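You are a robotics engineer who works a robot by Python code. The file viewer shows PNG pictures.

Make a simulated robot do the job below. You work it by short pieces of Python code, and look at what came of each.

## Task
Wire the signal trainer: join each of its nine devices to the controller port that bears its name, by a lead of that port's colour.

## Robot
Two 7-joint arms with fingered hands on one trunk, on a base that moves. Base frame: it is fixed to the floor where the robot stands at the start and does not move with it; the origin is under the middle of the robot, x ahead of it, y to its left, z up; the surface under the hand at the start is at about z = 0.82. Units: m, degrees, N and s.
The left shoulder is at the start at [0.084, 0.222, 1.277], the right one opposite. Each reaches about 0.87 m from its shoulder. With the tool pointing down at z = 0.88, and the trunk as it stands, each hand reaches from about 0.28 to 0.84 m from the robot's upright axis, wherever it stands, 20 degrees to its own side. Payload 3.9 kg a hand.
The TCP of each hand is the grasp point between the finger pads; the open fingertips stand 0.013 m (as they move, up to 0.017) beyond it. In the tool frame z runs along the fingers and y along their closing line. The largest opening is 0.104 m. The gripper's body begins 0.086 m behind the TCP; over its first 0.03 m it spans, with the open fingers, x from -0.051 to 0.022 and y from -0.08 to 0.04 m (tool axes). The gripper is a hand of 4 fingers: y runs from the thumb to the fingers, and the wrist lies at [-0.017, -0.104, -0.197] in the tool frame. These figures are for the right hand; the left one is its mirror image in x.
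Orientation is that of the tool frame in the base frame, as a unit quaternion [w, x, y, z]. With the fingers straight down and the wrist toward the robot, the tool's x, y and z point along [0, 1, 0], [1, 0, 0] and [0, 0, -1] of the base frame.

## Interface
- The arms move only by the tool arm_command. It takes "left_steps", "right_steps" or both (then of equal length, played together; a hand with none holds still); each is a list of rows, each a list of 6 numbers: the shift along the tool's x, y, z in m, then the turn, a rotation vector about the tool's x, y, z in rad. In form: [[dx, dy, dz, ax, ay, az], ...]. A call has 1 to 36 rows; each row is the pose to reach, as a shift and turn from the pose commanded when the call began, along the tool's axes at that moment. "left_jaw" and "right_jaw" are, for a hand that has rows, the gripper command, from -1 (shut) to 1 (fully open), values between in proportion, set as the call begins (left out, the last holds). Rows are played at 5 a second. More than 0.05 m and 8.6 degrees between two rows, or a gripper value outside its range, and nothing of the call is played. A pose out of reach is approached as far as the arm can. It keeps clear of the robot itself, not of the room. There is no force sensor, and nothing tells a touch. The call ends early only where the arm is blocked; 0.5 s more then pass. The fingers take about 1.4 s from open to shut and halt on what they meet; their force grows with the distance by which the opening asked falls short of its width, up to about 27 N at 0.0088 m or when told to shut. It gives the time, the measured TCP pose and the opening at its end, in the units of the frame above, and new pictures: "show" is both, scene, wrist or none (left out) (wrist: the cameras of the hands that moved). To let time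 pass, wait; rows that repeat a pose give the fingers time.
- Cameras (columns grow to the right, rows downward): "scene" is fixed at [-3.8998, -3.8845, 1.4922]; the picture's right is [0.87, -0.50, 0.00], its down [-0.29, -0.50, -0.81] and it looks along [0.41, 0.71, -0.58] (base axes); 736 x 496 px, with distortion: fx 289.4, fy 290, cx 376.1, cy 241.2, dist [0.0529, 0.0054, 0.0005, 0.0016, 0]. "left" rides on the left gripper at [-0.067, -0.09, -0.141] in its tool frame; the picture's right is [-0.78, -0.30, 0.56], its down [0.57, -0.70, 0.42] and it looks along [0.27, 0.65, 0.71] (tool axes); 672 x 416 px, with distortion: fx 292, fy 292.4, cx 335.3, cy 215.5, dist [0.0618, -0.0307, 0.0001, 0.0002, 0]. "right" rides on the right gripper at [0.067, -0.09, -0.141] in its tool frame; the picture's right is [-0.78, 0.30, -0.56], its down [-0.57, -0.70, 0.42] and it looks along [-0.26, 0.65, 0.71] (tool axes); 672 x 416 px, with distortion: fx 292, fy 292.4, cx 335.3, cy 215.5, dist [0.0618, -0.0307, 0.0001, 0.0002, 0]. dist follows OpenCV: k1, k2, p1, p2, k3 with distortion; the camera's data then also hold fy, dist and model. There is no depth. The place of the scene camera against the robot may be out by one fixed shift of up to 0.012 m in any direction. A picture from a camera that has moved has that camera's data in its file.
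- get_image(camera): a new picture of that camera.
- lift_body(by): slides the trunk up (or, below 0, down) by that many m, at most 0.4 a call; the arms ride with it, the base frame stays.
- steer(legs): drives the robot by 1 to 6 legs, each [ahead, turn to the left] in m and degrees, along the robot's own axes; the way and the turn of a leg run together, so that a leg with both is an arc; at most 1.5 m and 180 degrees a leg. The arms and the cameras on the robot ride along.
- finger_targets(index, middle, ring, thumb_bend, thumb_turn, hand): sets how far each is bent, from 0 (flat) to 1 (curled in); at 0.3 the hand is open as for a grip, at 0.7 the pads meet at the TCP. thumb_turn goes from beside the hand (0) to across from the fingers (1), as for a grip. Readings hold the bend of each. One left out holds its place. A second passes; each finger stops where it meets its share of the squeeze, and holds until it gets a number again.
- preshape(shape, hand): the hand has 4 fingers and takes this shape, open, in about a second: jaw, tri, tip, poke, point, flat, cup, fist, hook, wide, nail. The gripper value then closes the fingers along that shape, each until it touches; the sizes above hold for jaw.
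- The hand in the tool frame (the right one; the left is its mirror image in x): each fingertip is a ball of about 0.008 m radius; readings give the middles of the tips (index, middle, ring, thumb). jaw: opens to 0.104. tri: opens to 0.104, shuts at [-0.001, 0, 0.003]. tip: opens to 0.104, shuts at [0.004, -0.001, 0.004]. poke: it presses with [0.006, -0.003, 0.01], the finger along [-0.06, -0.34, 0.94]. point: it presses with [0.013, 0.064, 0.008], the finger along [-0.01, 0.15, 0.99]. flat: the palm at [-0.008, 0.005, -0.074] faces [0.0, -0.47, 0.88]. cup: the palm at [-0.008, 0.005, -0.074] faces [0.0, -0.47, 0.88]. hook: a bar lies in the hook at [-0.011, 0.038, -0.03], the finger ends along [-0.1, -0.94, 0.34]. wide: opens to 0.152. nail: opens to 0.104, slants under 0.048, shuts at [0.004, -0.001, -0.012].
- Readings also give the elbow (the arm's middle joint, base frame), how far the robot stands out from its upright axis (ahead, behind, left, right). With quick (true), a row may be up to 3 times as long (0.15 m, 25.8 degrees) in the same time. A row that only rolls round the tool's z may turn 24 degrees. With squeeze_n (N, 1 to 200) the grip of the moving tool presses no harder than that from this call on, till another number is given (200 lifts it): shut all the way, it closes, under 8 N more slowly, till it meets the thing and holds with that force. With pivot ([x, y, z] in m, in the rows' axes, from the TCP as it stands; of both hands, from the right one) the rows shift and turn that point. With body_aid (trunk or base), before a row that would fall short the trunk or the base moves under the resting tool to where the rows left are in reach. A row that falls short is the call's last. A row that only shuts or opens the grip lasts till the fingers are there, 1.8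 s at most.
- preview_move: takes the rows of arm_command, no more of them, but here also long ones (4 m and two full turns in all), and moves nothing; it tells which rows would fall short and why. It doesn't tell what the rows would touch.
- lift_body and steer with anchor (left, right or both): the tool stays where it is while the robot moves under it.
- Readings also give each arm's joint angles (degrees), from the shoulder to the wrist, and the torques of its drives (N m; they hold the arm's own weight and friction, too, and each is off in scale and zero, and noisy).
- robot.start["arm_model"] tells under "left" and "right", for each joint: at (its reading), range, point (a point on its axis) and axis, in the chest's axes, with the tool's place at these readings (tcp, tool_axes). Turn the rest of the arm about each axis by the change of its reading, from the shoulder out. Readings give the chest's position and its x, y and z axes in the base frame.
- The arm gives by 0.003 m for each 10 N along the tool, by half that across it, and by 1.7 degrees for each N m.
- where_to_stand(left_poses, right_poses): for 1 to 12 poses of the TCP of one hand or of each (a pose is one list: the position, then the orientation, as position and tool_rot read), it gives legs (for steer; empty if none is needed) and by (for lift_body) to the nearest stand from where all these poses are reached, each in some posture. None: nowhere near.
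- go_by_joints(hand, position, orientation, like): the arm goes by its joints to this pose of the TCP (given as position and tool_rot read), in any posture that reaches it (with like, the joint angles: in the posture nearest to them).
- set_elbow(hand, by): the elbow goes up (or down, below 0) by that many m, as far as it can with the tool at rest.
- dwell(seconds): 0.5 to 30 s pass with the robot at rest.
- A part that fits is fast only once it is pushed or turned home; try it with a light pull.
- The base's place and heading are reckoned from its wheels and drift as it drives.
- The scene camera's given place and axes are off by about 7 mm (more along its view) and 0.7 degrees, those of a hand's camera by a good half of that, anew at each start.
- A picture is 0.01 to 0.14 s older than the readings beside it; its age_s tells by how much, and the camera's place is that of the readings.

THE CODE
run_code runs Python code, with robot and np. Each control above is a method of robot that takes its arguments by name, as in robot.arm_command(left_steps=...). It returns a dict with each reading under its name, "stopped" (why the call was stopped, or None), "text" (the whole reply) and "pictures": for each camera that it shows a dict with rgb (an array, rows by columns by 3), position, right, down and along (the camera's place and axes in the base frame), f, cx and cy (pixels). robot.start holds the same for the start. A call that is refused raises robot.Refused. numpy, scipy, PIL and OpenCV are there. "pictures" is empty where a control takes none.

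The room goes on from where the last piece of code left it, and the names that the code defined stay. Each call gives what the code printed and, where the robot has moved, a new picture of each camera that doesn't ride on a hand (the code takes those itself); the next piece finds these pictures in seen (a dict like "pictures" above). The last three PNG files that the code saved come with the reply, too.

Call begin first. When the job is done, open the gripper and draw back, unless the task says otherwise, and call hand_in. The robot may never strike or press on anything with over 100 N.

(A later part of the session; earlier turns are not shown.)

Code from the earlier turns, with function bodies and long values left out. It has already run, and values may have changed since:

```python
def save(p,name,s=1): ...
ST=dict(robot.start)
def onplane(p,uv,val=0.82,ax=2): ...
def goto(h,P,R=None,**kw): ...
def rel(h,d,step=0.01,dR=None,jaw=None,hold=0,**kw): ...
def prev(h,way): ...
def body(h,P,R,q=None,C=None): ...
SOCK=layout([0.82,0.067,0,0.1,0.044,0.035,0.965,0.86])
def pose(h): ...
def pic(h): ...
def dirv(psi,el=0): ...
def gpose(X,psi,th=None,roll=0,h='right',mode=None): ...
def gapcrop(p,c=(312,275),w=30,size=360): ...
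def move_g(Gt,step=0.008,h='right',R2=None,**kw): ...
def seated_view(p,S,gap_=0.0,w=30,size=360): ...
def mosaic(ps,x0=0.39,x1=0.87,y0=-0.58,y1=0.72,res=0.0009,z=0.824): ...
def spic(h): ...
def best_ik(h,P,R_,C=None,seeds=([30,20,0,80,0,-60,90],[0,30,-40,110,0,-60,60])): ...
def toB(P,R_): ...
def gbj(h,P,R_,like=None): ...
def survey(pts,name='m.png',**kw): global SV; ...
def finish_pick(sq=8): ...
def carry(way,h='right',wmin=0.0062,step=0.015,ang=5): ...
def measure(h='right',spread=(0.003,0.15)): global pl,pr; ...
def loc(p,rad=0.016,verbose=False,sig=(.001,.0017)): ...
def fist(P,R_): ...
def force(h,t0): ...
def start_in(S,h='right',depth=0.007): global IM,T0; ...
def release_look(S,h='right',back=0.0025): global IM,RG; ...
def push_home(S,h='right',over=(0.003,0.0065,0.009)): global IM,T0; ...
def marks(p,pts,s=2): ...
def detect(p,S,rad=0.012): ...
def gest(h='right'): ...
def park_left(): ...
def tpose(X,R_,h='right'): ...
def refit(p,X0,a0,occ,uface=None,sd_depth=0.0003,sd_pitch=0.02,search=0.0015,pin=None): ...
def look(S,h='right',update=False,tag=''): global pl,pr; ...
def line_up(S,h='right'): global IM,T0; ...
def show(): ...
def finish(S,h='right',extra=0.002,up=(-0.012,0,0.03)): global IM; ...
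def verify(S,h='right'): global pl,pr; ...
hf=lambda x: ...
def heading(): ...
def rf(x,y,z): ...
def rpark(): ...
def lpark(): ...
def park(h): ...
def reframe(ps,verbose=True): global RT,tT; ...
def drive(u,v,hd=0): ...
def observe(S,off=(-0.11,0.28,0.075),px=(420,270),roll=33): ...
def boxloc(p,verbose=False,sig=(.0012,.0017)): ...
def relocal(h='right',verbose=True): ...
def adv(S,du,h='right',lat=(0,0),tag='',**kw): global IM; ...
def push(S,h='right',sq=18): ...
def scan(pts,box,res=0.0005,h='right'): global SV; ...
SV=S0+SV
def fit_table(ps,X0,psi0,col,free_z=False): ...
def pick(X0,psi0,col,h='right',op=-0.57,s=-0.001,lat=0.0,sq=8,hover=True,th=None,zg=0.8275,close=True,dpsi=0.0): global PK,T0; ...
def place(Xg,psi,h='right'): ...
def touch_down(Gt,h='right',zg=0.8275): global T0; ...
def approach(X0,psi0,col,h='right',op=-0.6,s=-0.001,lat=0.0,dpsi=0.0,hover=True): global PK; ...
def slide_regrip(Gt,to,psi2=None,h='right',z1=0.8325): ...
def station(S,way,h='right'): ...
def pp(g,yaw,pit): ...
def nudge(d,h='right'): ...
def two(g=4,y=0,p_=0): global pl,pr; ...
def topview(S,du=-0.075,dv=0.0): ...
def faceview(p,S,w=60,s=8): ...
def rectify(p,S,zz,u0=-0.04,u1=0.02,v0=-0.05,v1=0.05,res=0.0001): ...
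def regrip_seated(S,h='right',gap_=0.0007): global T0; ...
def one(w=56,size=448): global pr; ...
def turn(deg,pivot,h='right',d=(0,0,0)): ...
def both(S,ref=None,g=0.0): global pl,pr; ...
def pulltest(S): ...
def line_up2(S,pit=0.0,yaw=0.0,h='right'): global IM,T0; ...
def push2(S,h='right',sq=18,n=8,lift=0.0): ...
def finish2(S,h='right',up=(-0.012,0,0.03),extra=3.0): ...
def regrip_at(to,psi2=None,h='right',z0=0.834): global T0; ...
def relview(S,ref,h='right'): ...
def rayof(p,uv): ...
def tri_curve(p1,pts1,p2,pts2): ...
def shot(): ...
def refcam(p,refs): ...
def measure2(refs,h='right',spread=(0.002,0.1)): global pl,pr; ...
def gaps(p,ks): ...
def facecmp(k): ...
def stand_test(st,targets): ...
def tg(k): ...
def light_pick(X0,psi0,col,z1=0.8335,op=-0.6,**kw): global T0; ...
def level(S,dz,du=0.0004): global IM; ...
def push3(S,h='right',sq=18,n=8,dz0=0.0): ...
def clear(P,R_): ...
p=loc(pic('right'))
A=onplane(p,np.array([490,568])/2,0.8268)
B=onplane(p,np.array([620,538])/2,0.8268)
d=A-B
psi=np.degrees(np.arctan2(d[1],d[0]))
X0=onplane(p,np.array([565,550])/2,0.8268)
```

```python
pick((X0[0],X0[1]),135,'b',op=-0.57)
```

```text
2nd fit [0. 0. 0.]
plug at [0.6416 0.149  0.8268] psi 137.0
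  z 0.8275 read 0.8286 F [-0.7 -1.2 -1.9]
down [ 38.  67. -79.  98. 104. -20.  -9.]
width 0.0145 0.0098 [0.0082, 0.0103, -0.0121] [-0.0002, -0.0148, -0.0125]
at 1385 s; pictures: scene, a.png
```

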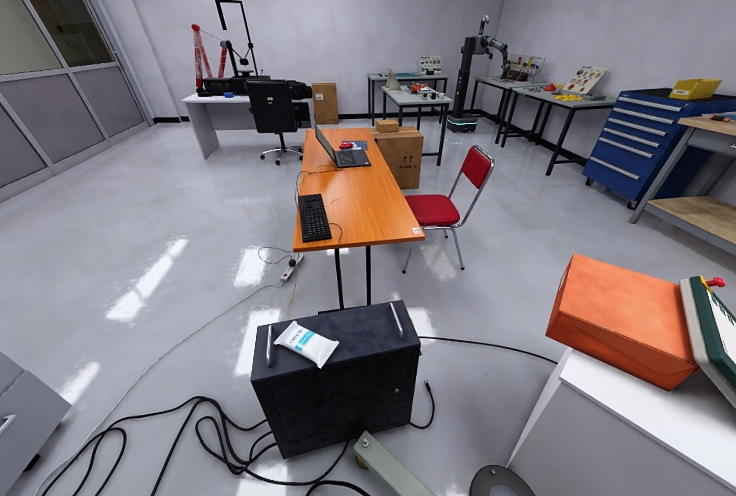

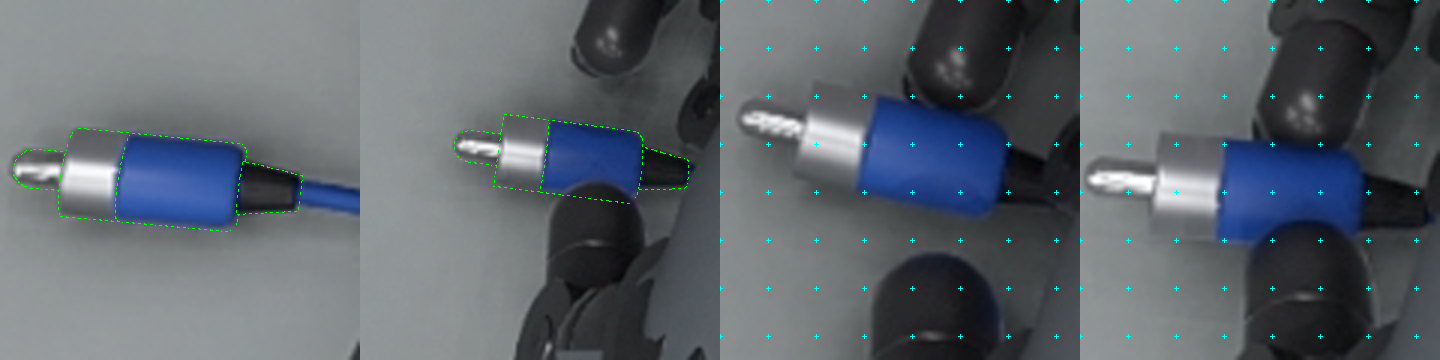

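```python
S=SOCK[4]; v=S[1]
way=[([0.645,0.125,0.885],115,0),([0.65,0.10,0.93],75,5),([0.67,0.08,0.96],35,12),([0.71,v,0.969],5,20)]
print(prev('right',[gpose(w[0],w[1],None,w[2]) for w in way+[([0.775,v,0.969],-4,20),([0.835,v,0.969],-4,20)]])[:300])
ok=carry(way,wmin=0.0052)
p=pic('right'); save(p,'a.png',2)
```

```text
every row is in reach
right fingertips at the last pose, as now bent (base frame): [[0.789, -0.253, 0.964], [0.763, -0.234, 0.998], [0.749, -0.218, 0.999], [0.798, -0.23, 0.973]]
[0.645, 0.125, 0.885] 0.0087 [ 19  78 -66 113  44 -15  59]
[0.65, 0.1, 0.93] 0.0087 [ -6  70 -38 124  18 -45 103]
[0.67, 0.08, 0.96] 0.0087 [ -3  58 -32 126  16 -78 132]
[0.71, np.float64(0.067), 0.969] 0.0087 [  7  44 -28 117  21 -96 151]
at 1394 s; pictures: scene, c.png, a.png
```

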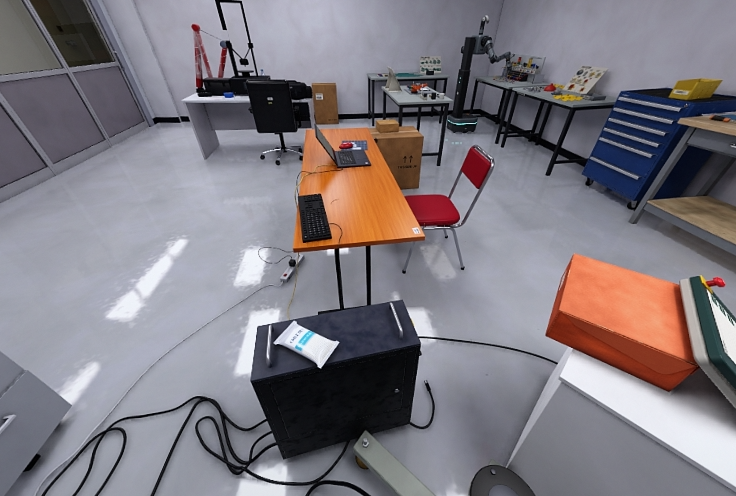

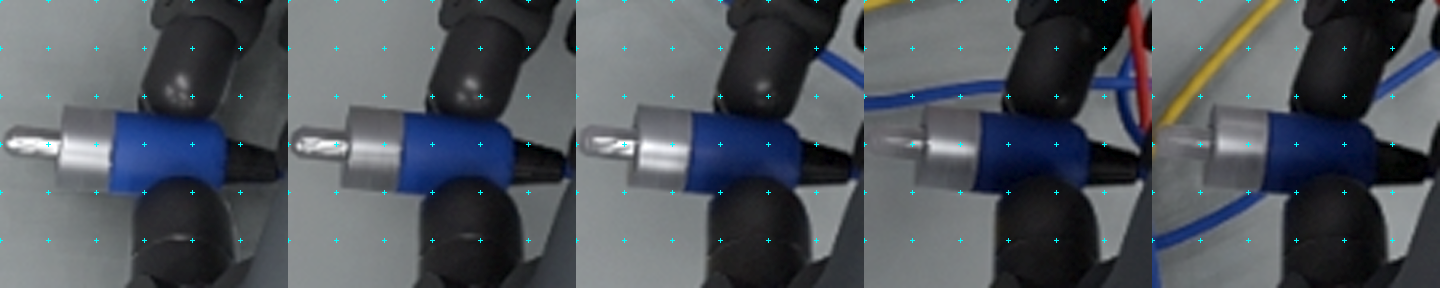

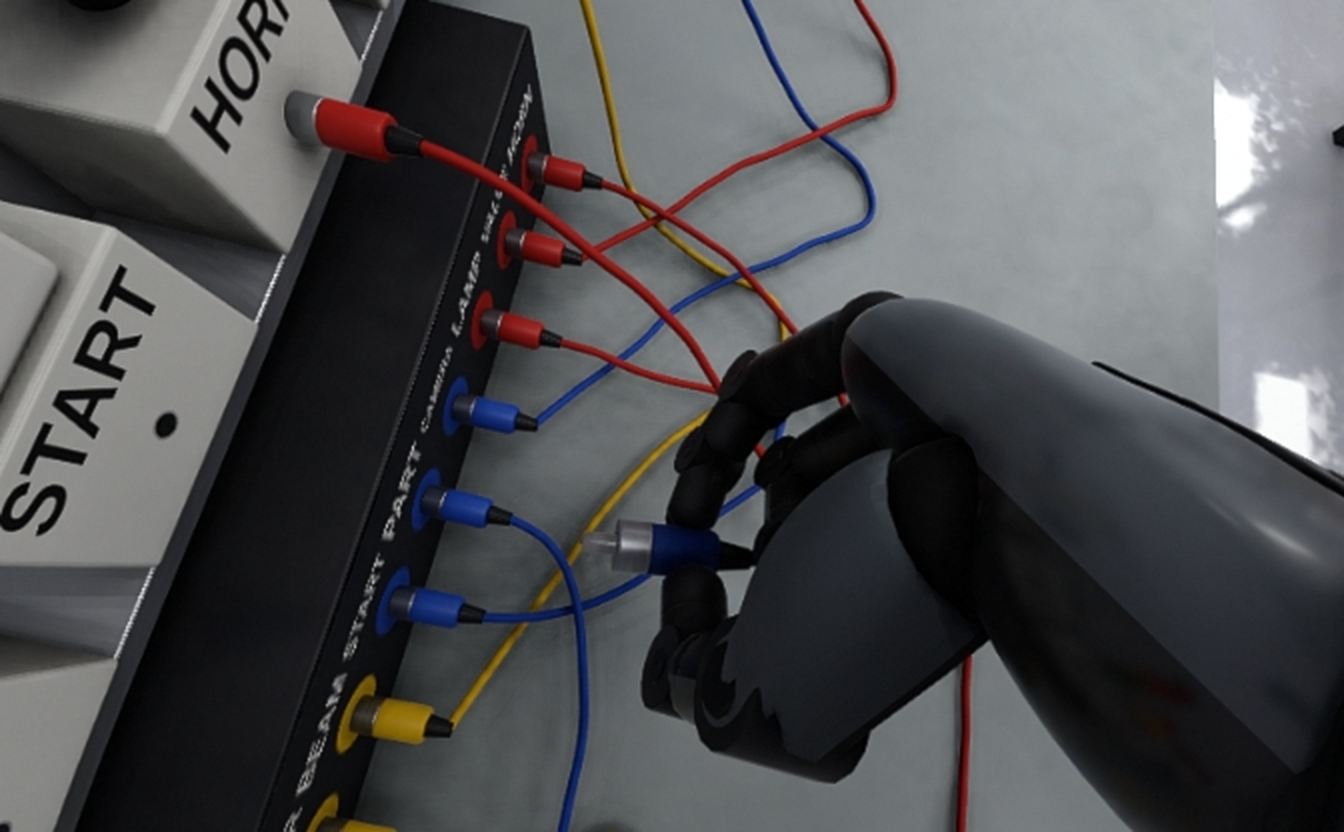

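```python
station(S,[([0.75,v,0.969],-4,20),([0.775,v,0.969],-4,20)])
```

```text
[0.75, np.float64(0.067), 0.969] 0.0084 [ 14  40 -29 108  21 -99 156]
[0.775, np.float64(0.067), 0.969] 0.0083 [ 18  39 -30 102  22 -97 155]
obs [0.7794 0.2018 1.0205] zmin 1.002 umax 0.825 gap 0.074
left [ 36.  12. -33.  71. 113. -42. -79.]
right loc [4] [ 0.8  1.3  0.2 -0.4  0.3 -0.2] res 0.01
left loc [3, 4] [-1.1 -0.3  0.2 -0.2  0.2  0.8] res 0.09
 plug [0.7781 0.0665 0.9647] yaw -3.3 pitch 8.3 tip [0.8023 0.0651 0.9683] [(177, 206), (78, 91)] rms 0.58 sd [0.0531 0.0413 0.1283 0.15   0.4707]
  in grip (along,side,down) mm [ 3.2965 -1.9403  1.5719] angles [-3.5998 -7.4831]
at 1400 s; pictures: scene, a.png
```

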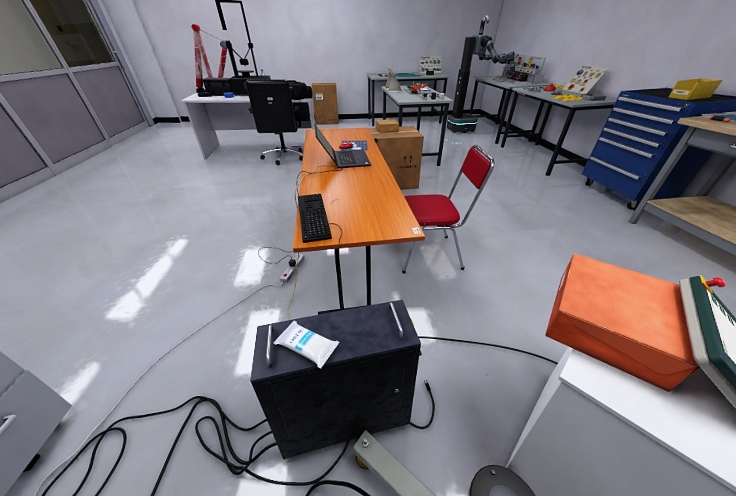

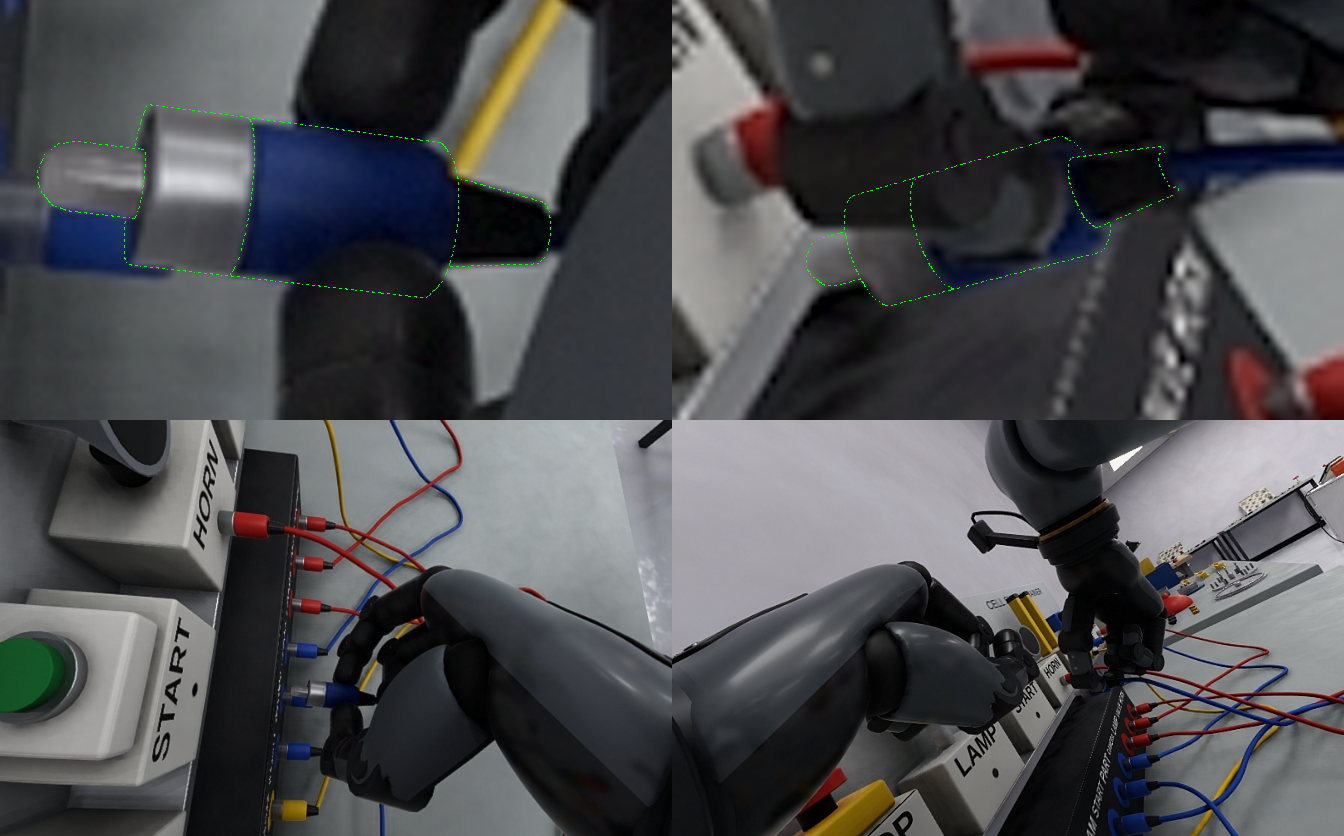

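```python
line_up2(S,5.0,-1.5); ok=push2(S,lift=0.0016); print(ok)
```

```text
pre lm [] slip [-0.4  0.4  0. ] yaw 0.7 pitch 5.0 tipc-sock [-6.6  1.6  1.8] gap 12.6 w 0.0086 q 0.95
pre lm [] slip [ 0.1 -0.  -0. ] yaw -1.4 pitch 5.0 tipc-sock [-7.1 -0.6 -0.1] gap 13.0 w 0.0086 q 0.92
pre lm [] slip [-0. -0.  0.] yaw -1.3 pitch 5.0 tipc-sock [-7.7 -0.3 -0.6] gap 13.7 w 0.0086 q 0.93
 cmd 3.0 F [ 0.9  0.6 -0.2] lm [] slip [-0.1 -0.   0. ] yaw -1.2 pitch 5.0 tipc-sock [-2.4  1.7 -0.6] gap 8.3 w 0.0086 q 0.94
 cmd 6.0 F [2.4 0.8 0.5] lm [] slip [-0.4  0.   0.1] yaw -2.2 pitch 5.1 tipc-sock [-1.4  0.1 -0.1] gap 7.4 w 0.0086 q 0.94
 cmd 7.0 F [ 3.8  0.9 -0.3] lm [] slip [ 0.  -0.4  0. ] yaw -3.9 pitch 5.2 tipc-sock [-0.7  0.   1.5] gap 6.7 w 0.0083 q 0.95
F [1.7 0.3 0. ] w 0.0067 None
 cmd 9.4 F [ 6.7  0.8 -0.9] lm [] slip [-0.9  0.2  0.1] yaw -0.5 pitch 1.5 tipc-sock [-0.  -0.3  0.2] gap 6.0 w 0.0068 q 0.89
      gap by reading 6.3
 cmd 11.8 F [7.4 1.8 0.6] lm [] slip [-0.2 -0.2  0. ] yaw -1.5 pitch 1.5 tipc-sock [ 0.4 -0.3 -0.2] gap 5.6 w 0.0063 q 0.87
      gap by reading 5.9
 cmd 14.2 F [9.4 2.  0.4] lm [] slip [-0.5 -0.1  0.1] yaw -1.3 pitch 1.4 tipc-sock [ 1.  -0.3 -0.1] gap 5.0 w 0.0063 q 0.87
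      gap by reading 4.6
 cmd 16.6 F [11.9  3.3  1.2] lm [] slip [-0.5 -0.2  0.1] yaw -0.7 pitch 1.3 tipc-sock [ 2.  -0.3  0.1] gap 4.0 w 0.0063 q 0.87
      gap by reading 3.1
 cmd 19.0 F [10.6  3.3  1.4] lm [] slip [-0.6 -0.   0.1] yaw -0.4 pitch 1.4 tipc-sock [ 4.7 -0.3  0.7] gap 1.3 w 0.0063 q 0.83
      gap by reading 2.3
 cmd 21.4 F [13.4  3.8  1.2] lm [] slip [ 0.2 -0.1 -0. ] yaw -0.9 pitch 1.3 tipc-sock [ 6.3 -0.3  1. ] gap -0.3 w 0.0066 q 0.83
      gap by reading 0.6
True
at 1412 s; pictures: scene, a.png
```

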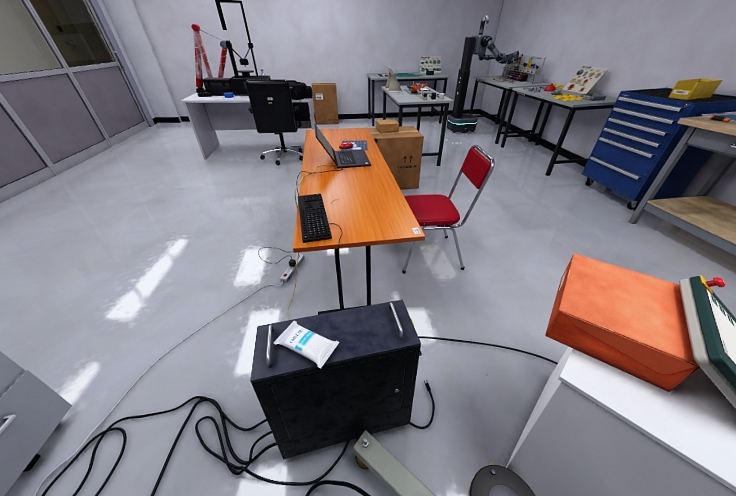

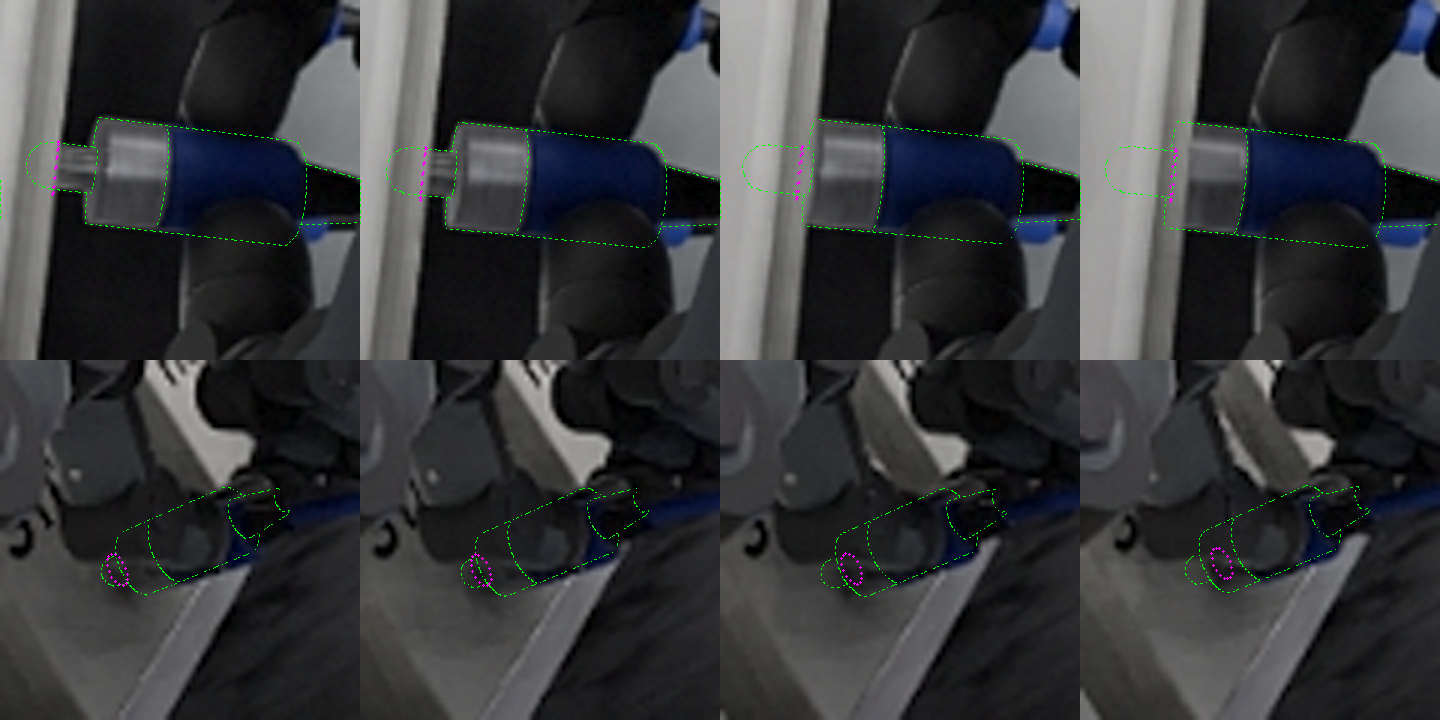

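```python
nudge([1.5,0,0]); finish(S,extra=0.0015,up=(-0.02,0,0.02)); facecmp(4)
```

```text
F [15.6  3.2  0.9] w 0.0066
final F [17.8  2.7  0.9]
unloaded F [ 5.5  1.6 -0.9]
right loc NONE
left loc [3] [-0.5 -0.4  0.2  0.3 -0.3  0.2] res 0.01
VERIFY gap -0.1 mm, lateral [ 0.9 -0. ] q 0.98
lm 0 [1.  0.4 0.2] yaw 0.5 0.9887640449438202
at 1419 s; pictures: scene, b.png, a.png
```

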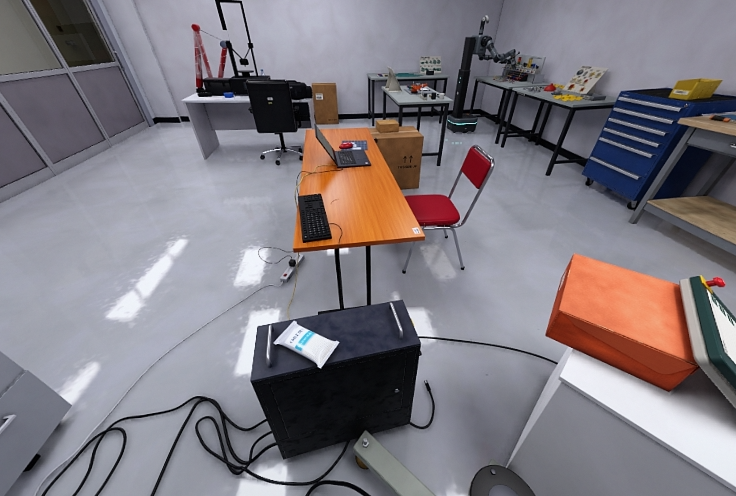

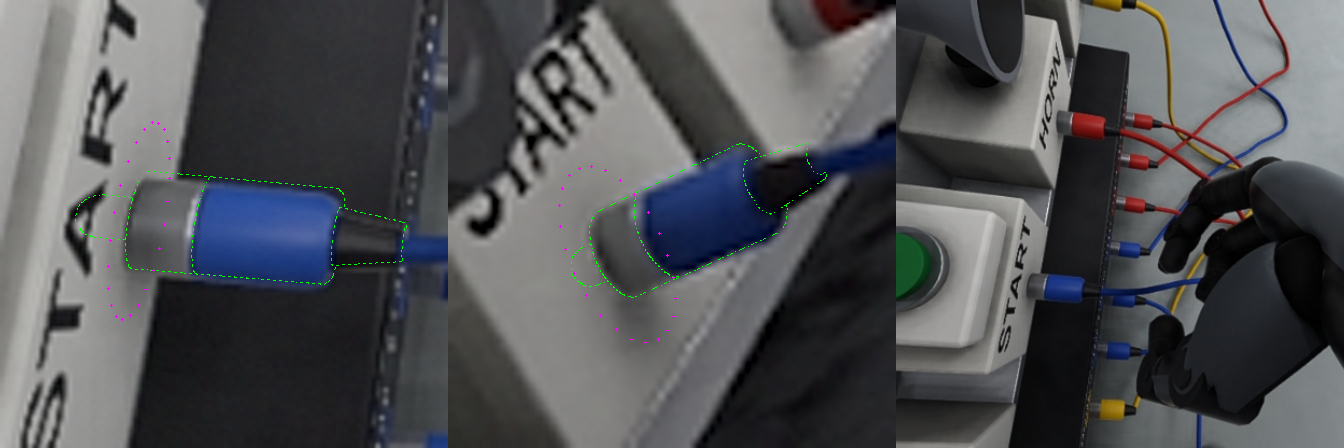

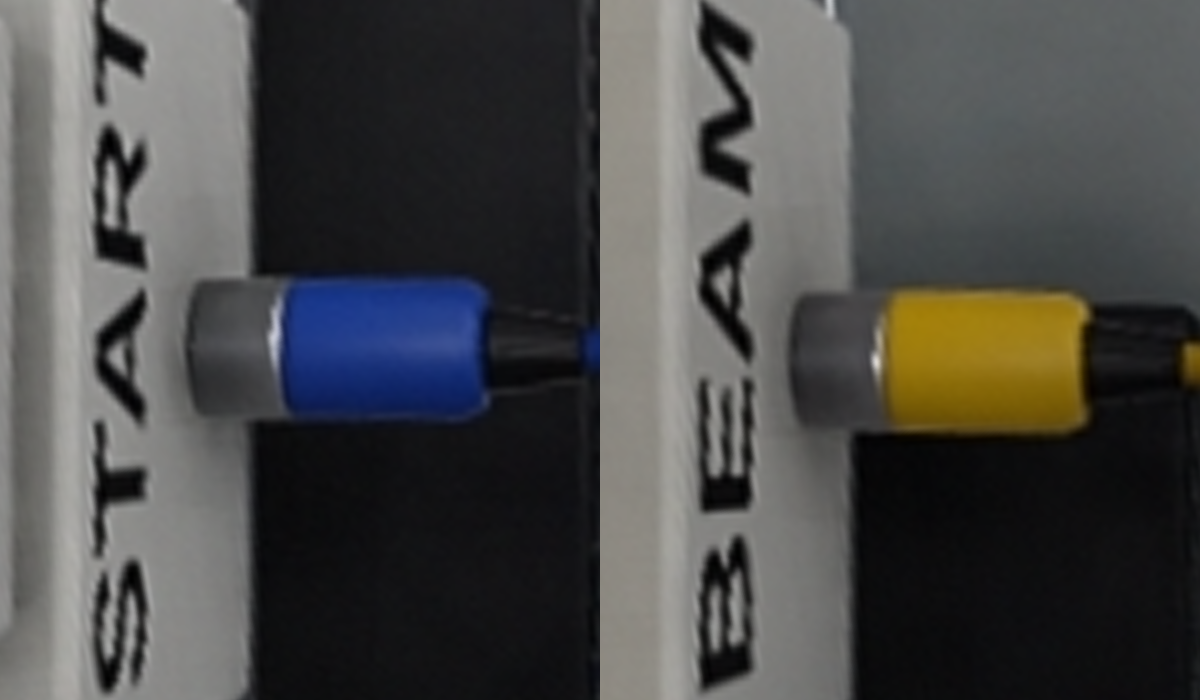

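```python
rel('right',[-0.06,0,0.04],step=0.03); park('left')
scan([([0.64,0.05,1.02],30),([0.58,0.08,1.0],70)],(0.42,0.86,-0.2,0.36))
```

```text
at 1427 s; pictures: scene, m.png
```

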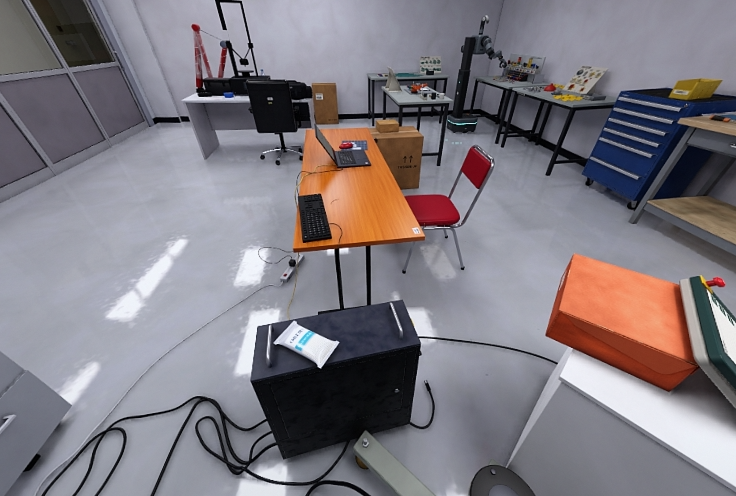

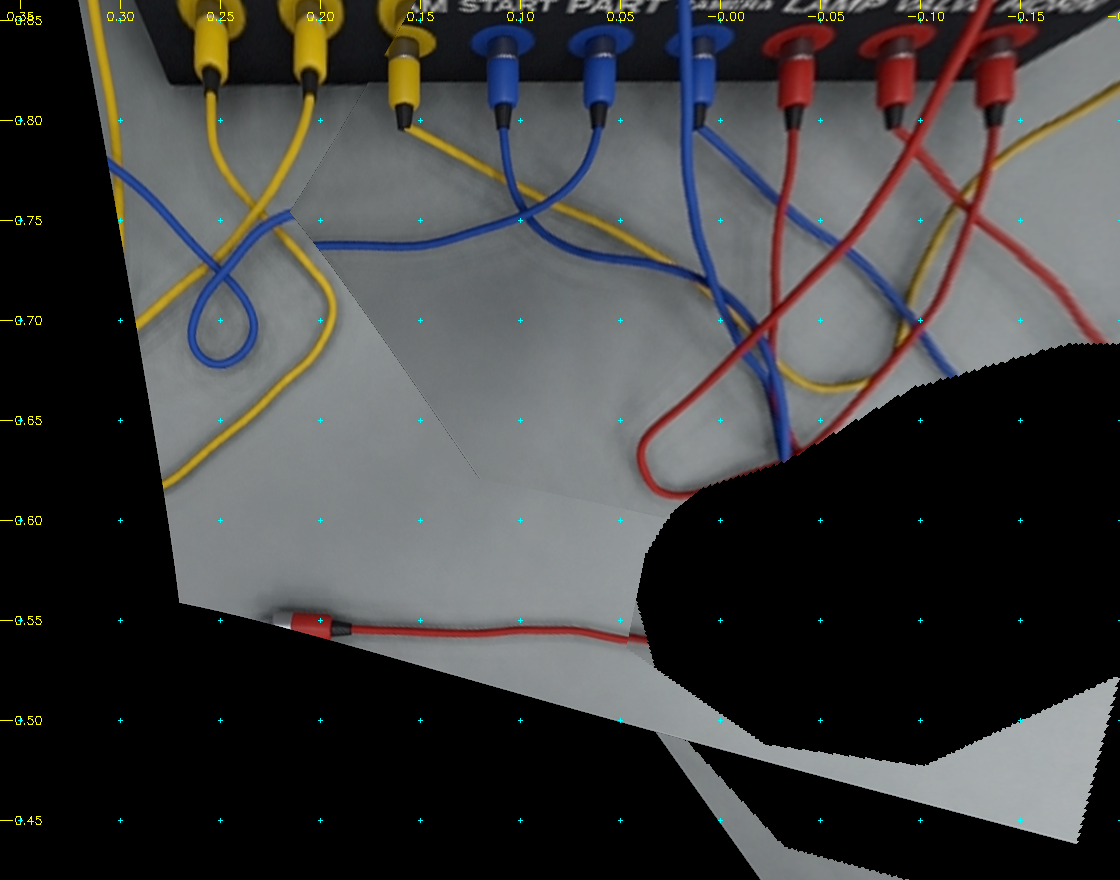

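```python
scan([([0.55,-0.04,1.0],60),([0.52,-0.13,1.0],80)],(0.42,0.86,-0.25,0.30))
save(SV[0],'a.png',2); save(SV[1],'b.png',2)
```

```text
at 1429 s; pictures: scene, m.png, a.png, b.png
```

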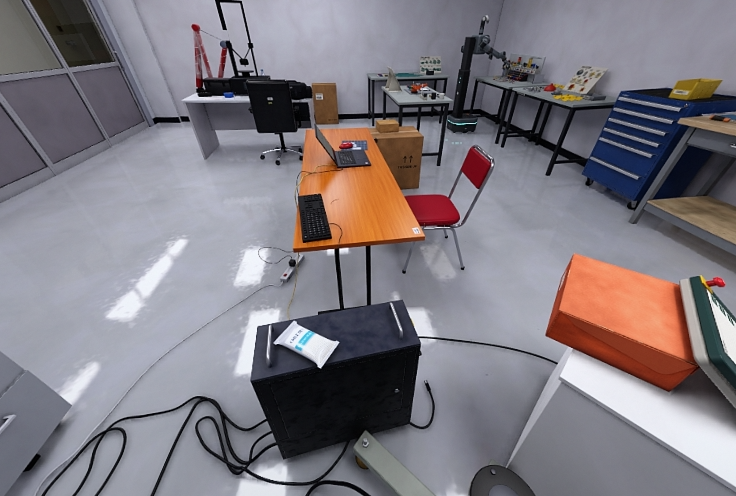

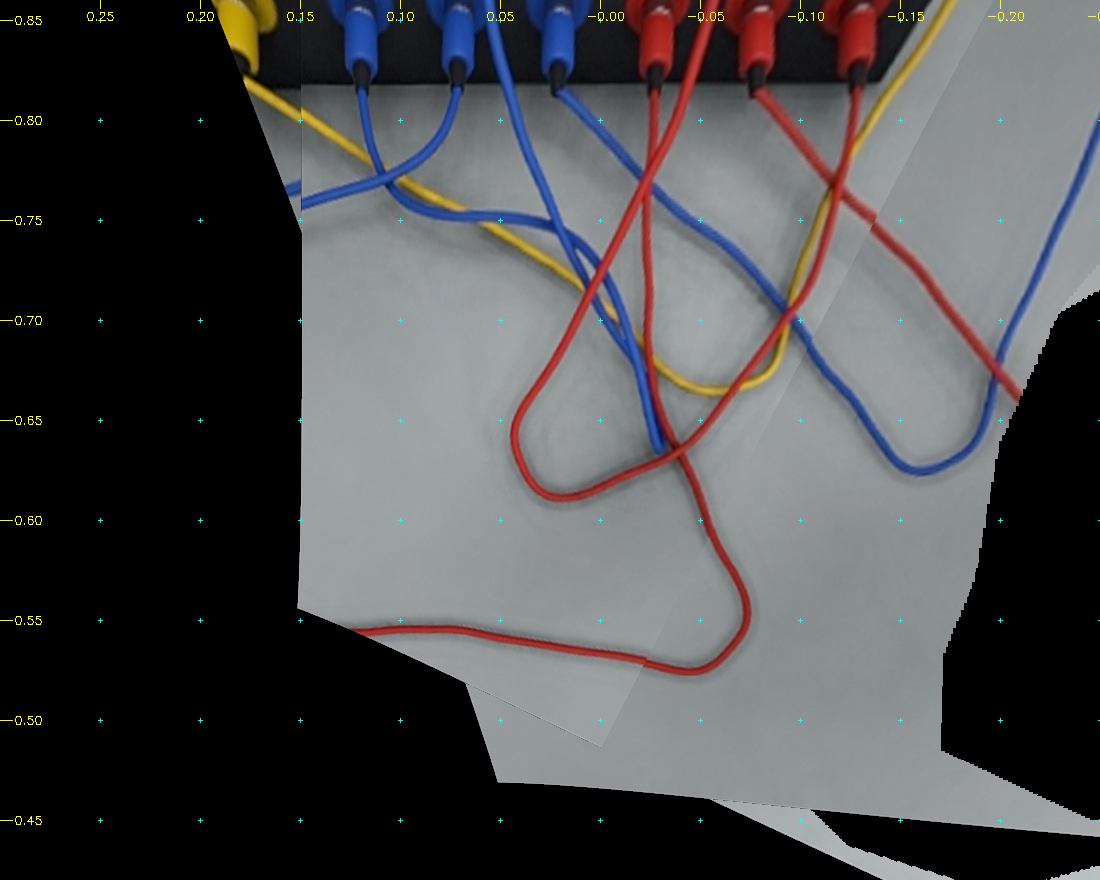

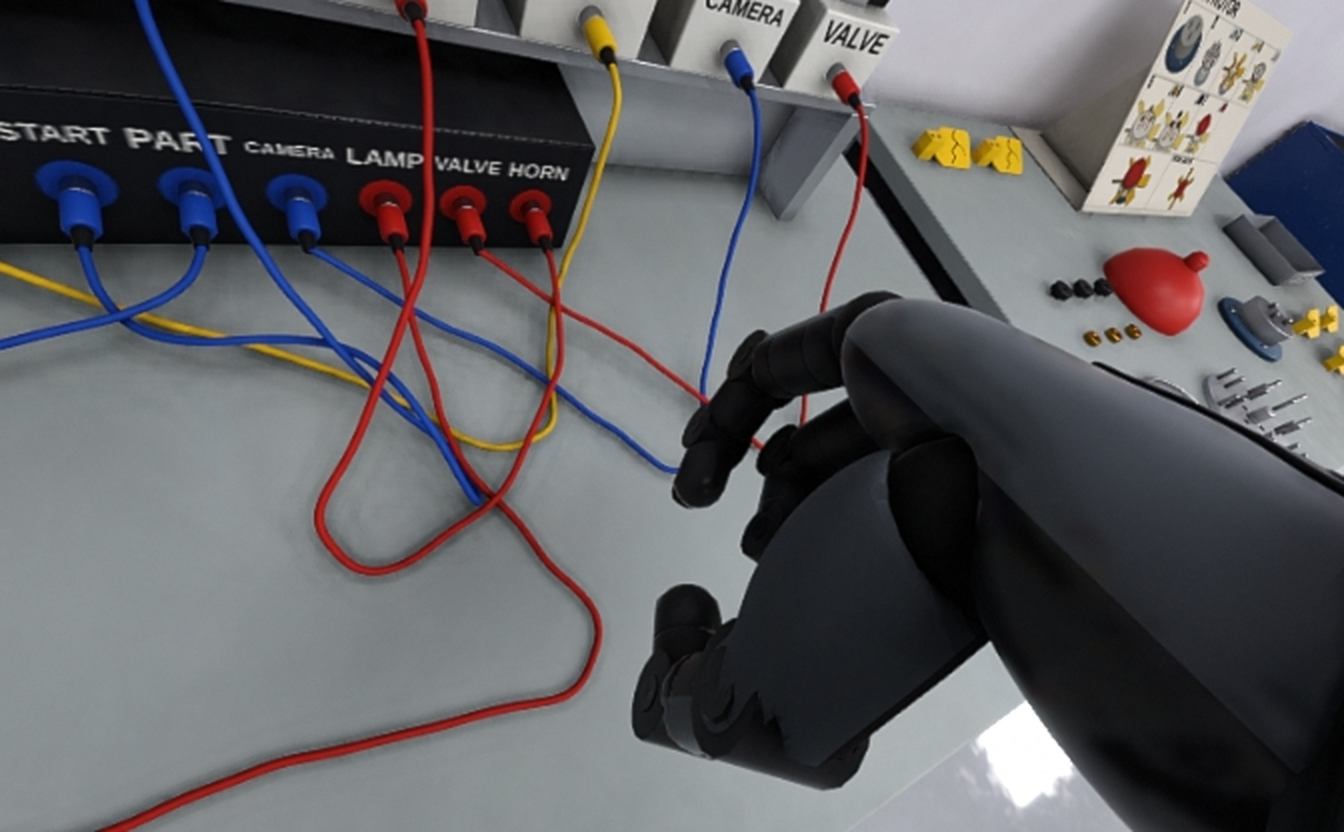

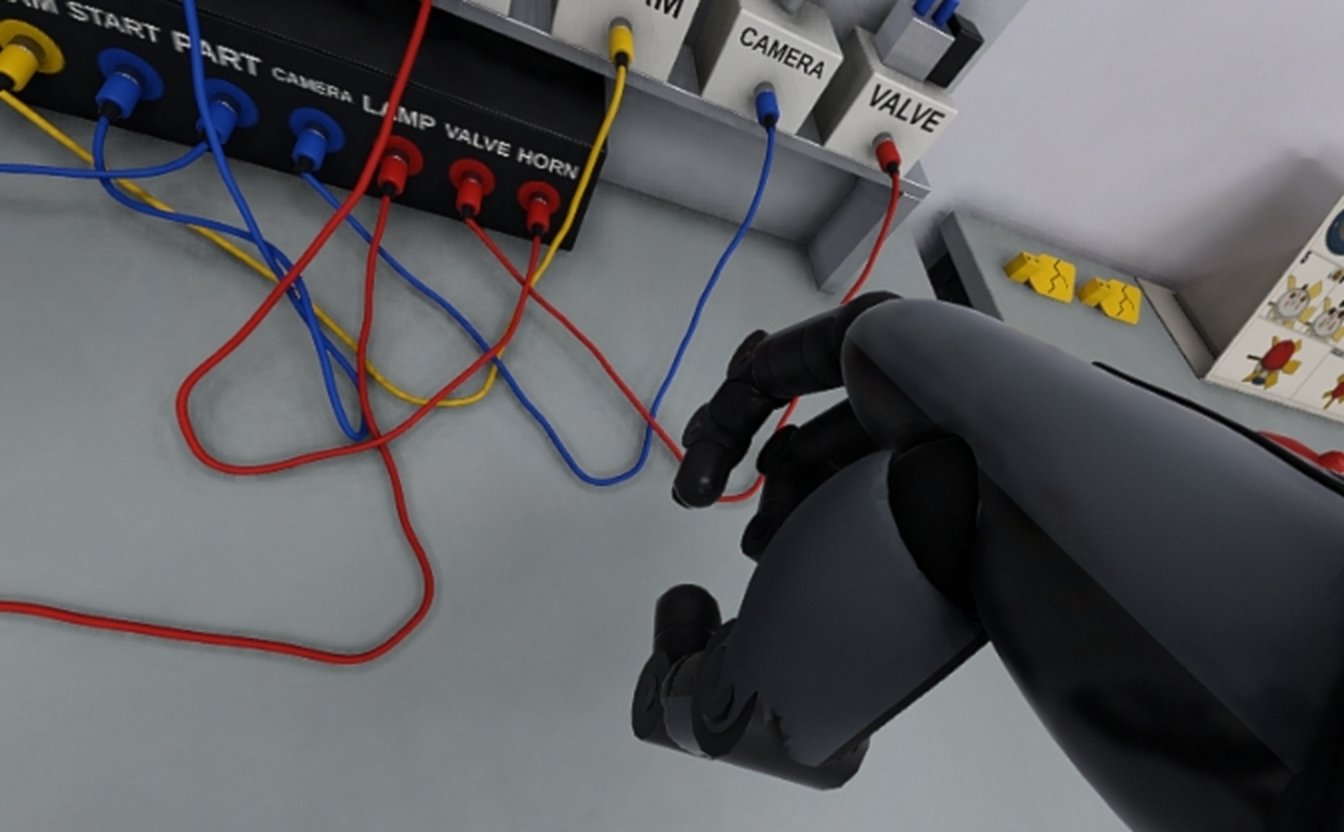

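```python
a=dirv(88)
print(prev('right',[gpose([0.54,0.10,0.96],88),gpose(np.array([0.547,0.205,0.872])-0.04*a,88), gpose([0.547,0.205,0.8275],88)])[:200])
goto('right',*gpose([0.54,0.12,0.95],88),step=0.04,ang=8)
pick((0.546,0.204),88,'r',op=-0.57)
```

```text
every row is in reach
right fingertips at the last pose, as now bent (base frame): [[0.596, -0.018, 0.826], [0.56, -0.032, 0.85], [0.545, -0.047, 0.85], [0.558, -0.001, 0.828]]
 2nd fit [ 1.3 -0.3  0. ]
plug at [0.549  0.2026 0.8268] psi 87.2
  z 0.8275 read 0.8296 F [-2.2 -1.6 -2.8]
down [-32.  24. -30. 115.  -6. -38.  62.]
width 0.0133 0.0084 [0.007, 0.0095, -0.0121] [-0.0006, -0.016, -0.0128]
at 1438 s; pictures: scene, a.png
```

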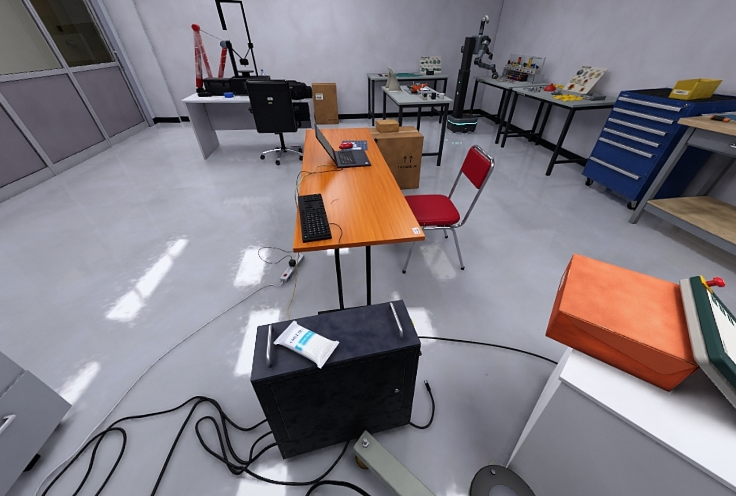

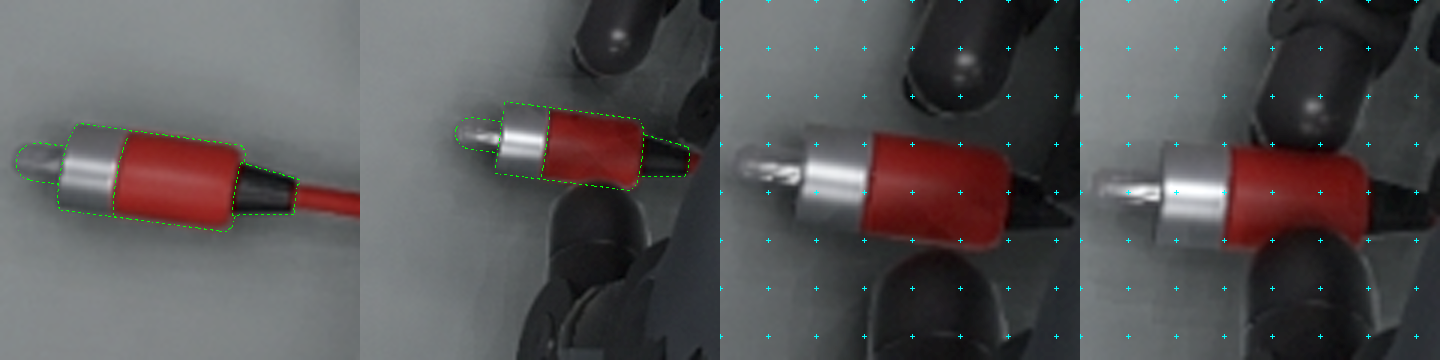

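```python
S=SOCK[3]; v=S[1]
way=[([0.555,0.185,0.885],85,0),([0.59,0.17,0.93],55,5),([0.65,v,0.96],25,14),([0.71,v,0.969],2,20)]
print(prev('right',[gpose(w[0],w[1],None,w[2]) for w in way+[([0.775,v,0.969],-4,20),([0.835,v,0.969],-4,20)]])[:300])
ok=carry(way,wmin=0.0052)
p=pic('right'); save(p,'a.png',2)
```

```text
every row is in reach
right fingertips at the last pose, as now bent (base frame): [[0.825, -0.159, 0.966], [0.798, -0.141, 1.0], [0.784, -0.125, 1.001], [0.834, -0.136, 0.975]]
[0.555, 0.185, 0.885] 0.0084 [-34  29 -27 126  -2 -46  63]
[0.59, 0.17, 0.93] 0.0084 [-30  13 -27 129 -20 -68  84]
[0.65, np.float64(0.167), 0.96] 0.0083 [ -8  13 -28 121 -15 -95 117]
[0.71, np.float64(0.167), 0.969] 0.0083 [   6   12  -26  110   -8 -106  141]
at 1444 s; pictures: scene, c.png, a.png
```

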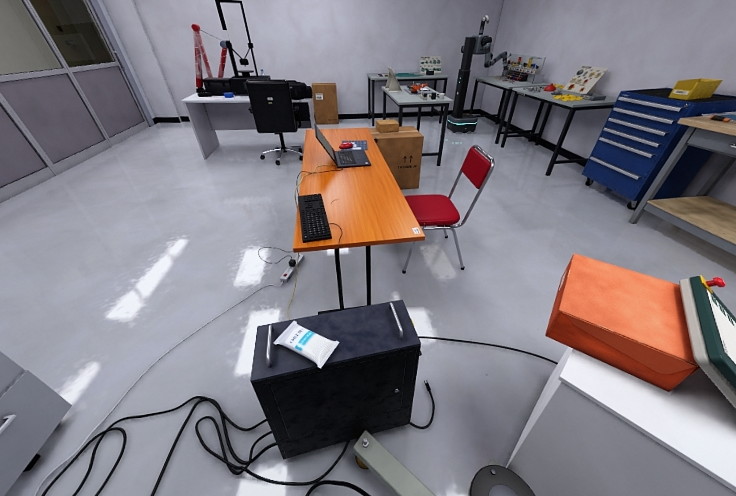

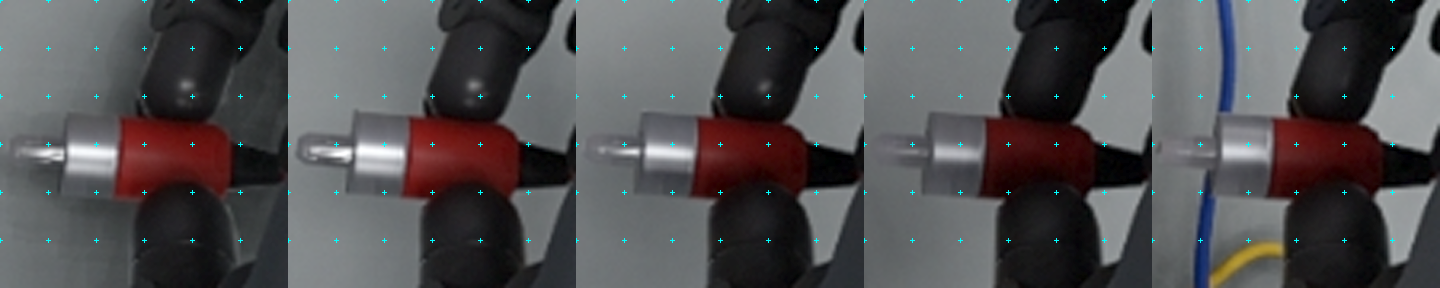

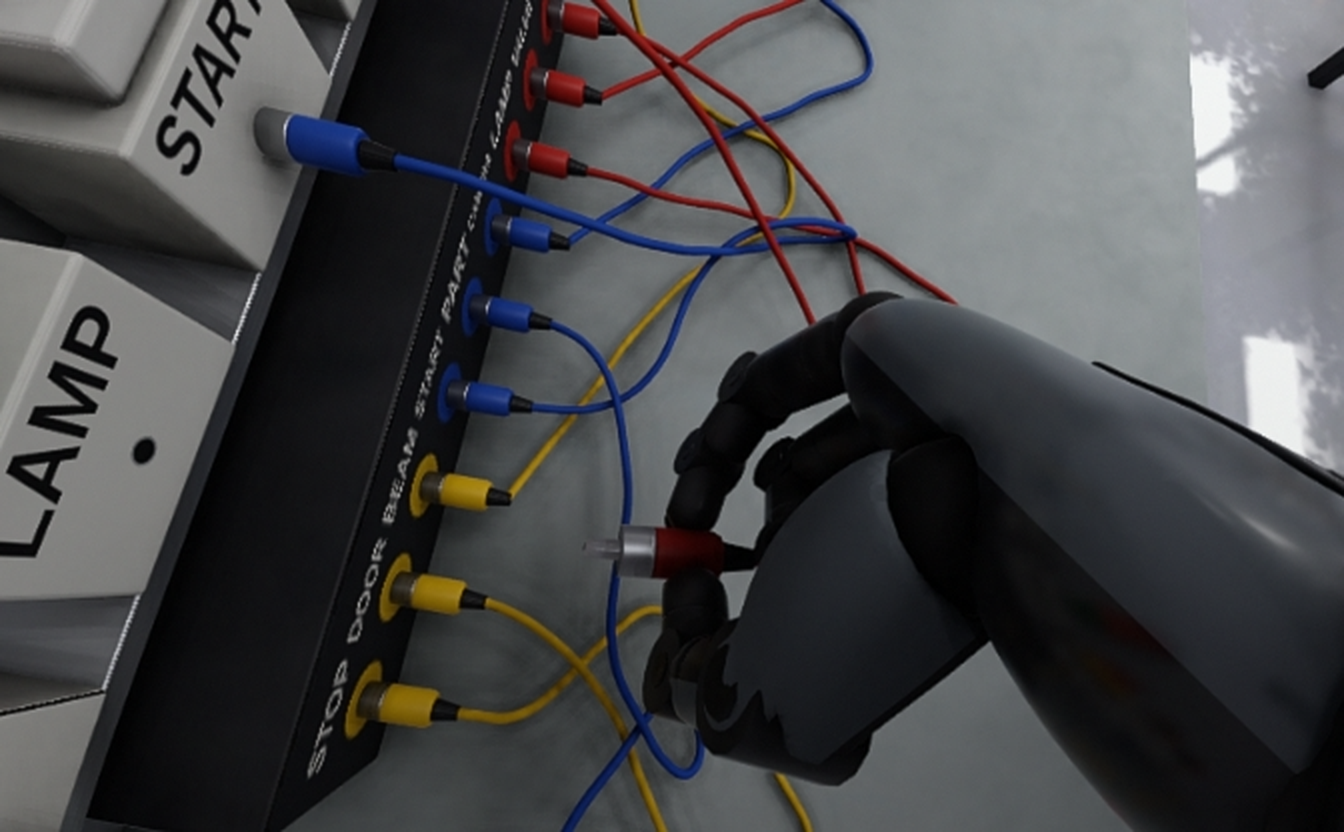

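```python
station(S,[([0.75,v,0.969],-4,20),([0.775,v,0.969],-4,20)])
P,R_=pose('right'); print('cam',P+R_@np.array([0.067,-0.09,-0.141]))
print(body('right',P,R_).round(3))
```

```text
[0.75, np.float64(0.167), 0.969] 0.0083 [  14   10  -23  101   -7 -106  145]
[0.775, np.float64(0.167), 0.969] 0.0083 [  18    9  -22   94   -6 -104  145]
obs [0.7794 0.3018 1.0205] zmin 1.002 umax 0.825 gap 0.072
left [ 29.  19. -24.  79. 113. -52. -78.]
right loc [3] [-0.6 -0.5 -0.2  0.2 -0.3  0.1] res 0.01
left loc [3] [ 0.2  0.9 -0.2 -0.7  0.2  0. ] res 0.02
 plug [0.7793 0.1694 0.9651] yaw -1.8 pitch 16.3 tip [0.8028 0.1686 0.972 ] [(170, 187), (77, 90)] rms 0.54 sd [0.0531 0.0437 0.1312 0.1558 0.3909]
  in grip (along,side,down) mm [ 2.373  -1.9382  3.5108] angles [ -7.4839 -14.3016]
cam [0.7932 0.1792 1.1342]
[[0.781 0.157 0.947 0.01 ]
 [0.785 0.185 0.959 0.01 ]
 [0.762 0.125 0.965 0.012]
 [0.741 0.11  0.996 0.015]
 [0.705 0.134 0.984 0.015]
 [0.727 0.161 0.964 0.012]
 [0.773 0.199 1.008 0.015]
 [0.742 0.194 1.049 0.03 ]
 [0.719 0.151 1.033 0.04 ]
 [0.712 0.183 1.088 0.04 ]
 [0.701 0.213 1.16  0.05 ]
 [0.793 0.179 1.134 0.03 ]]
at 1450 s; pictures: scene, a.png
```

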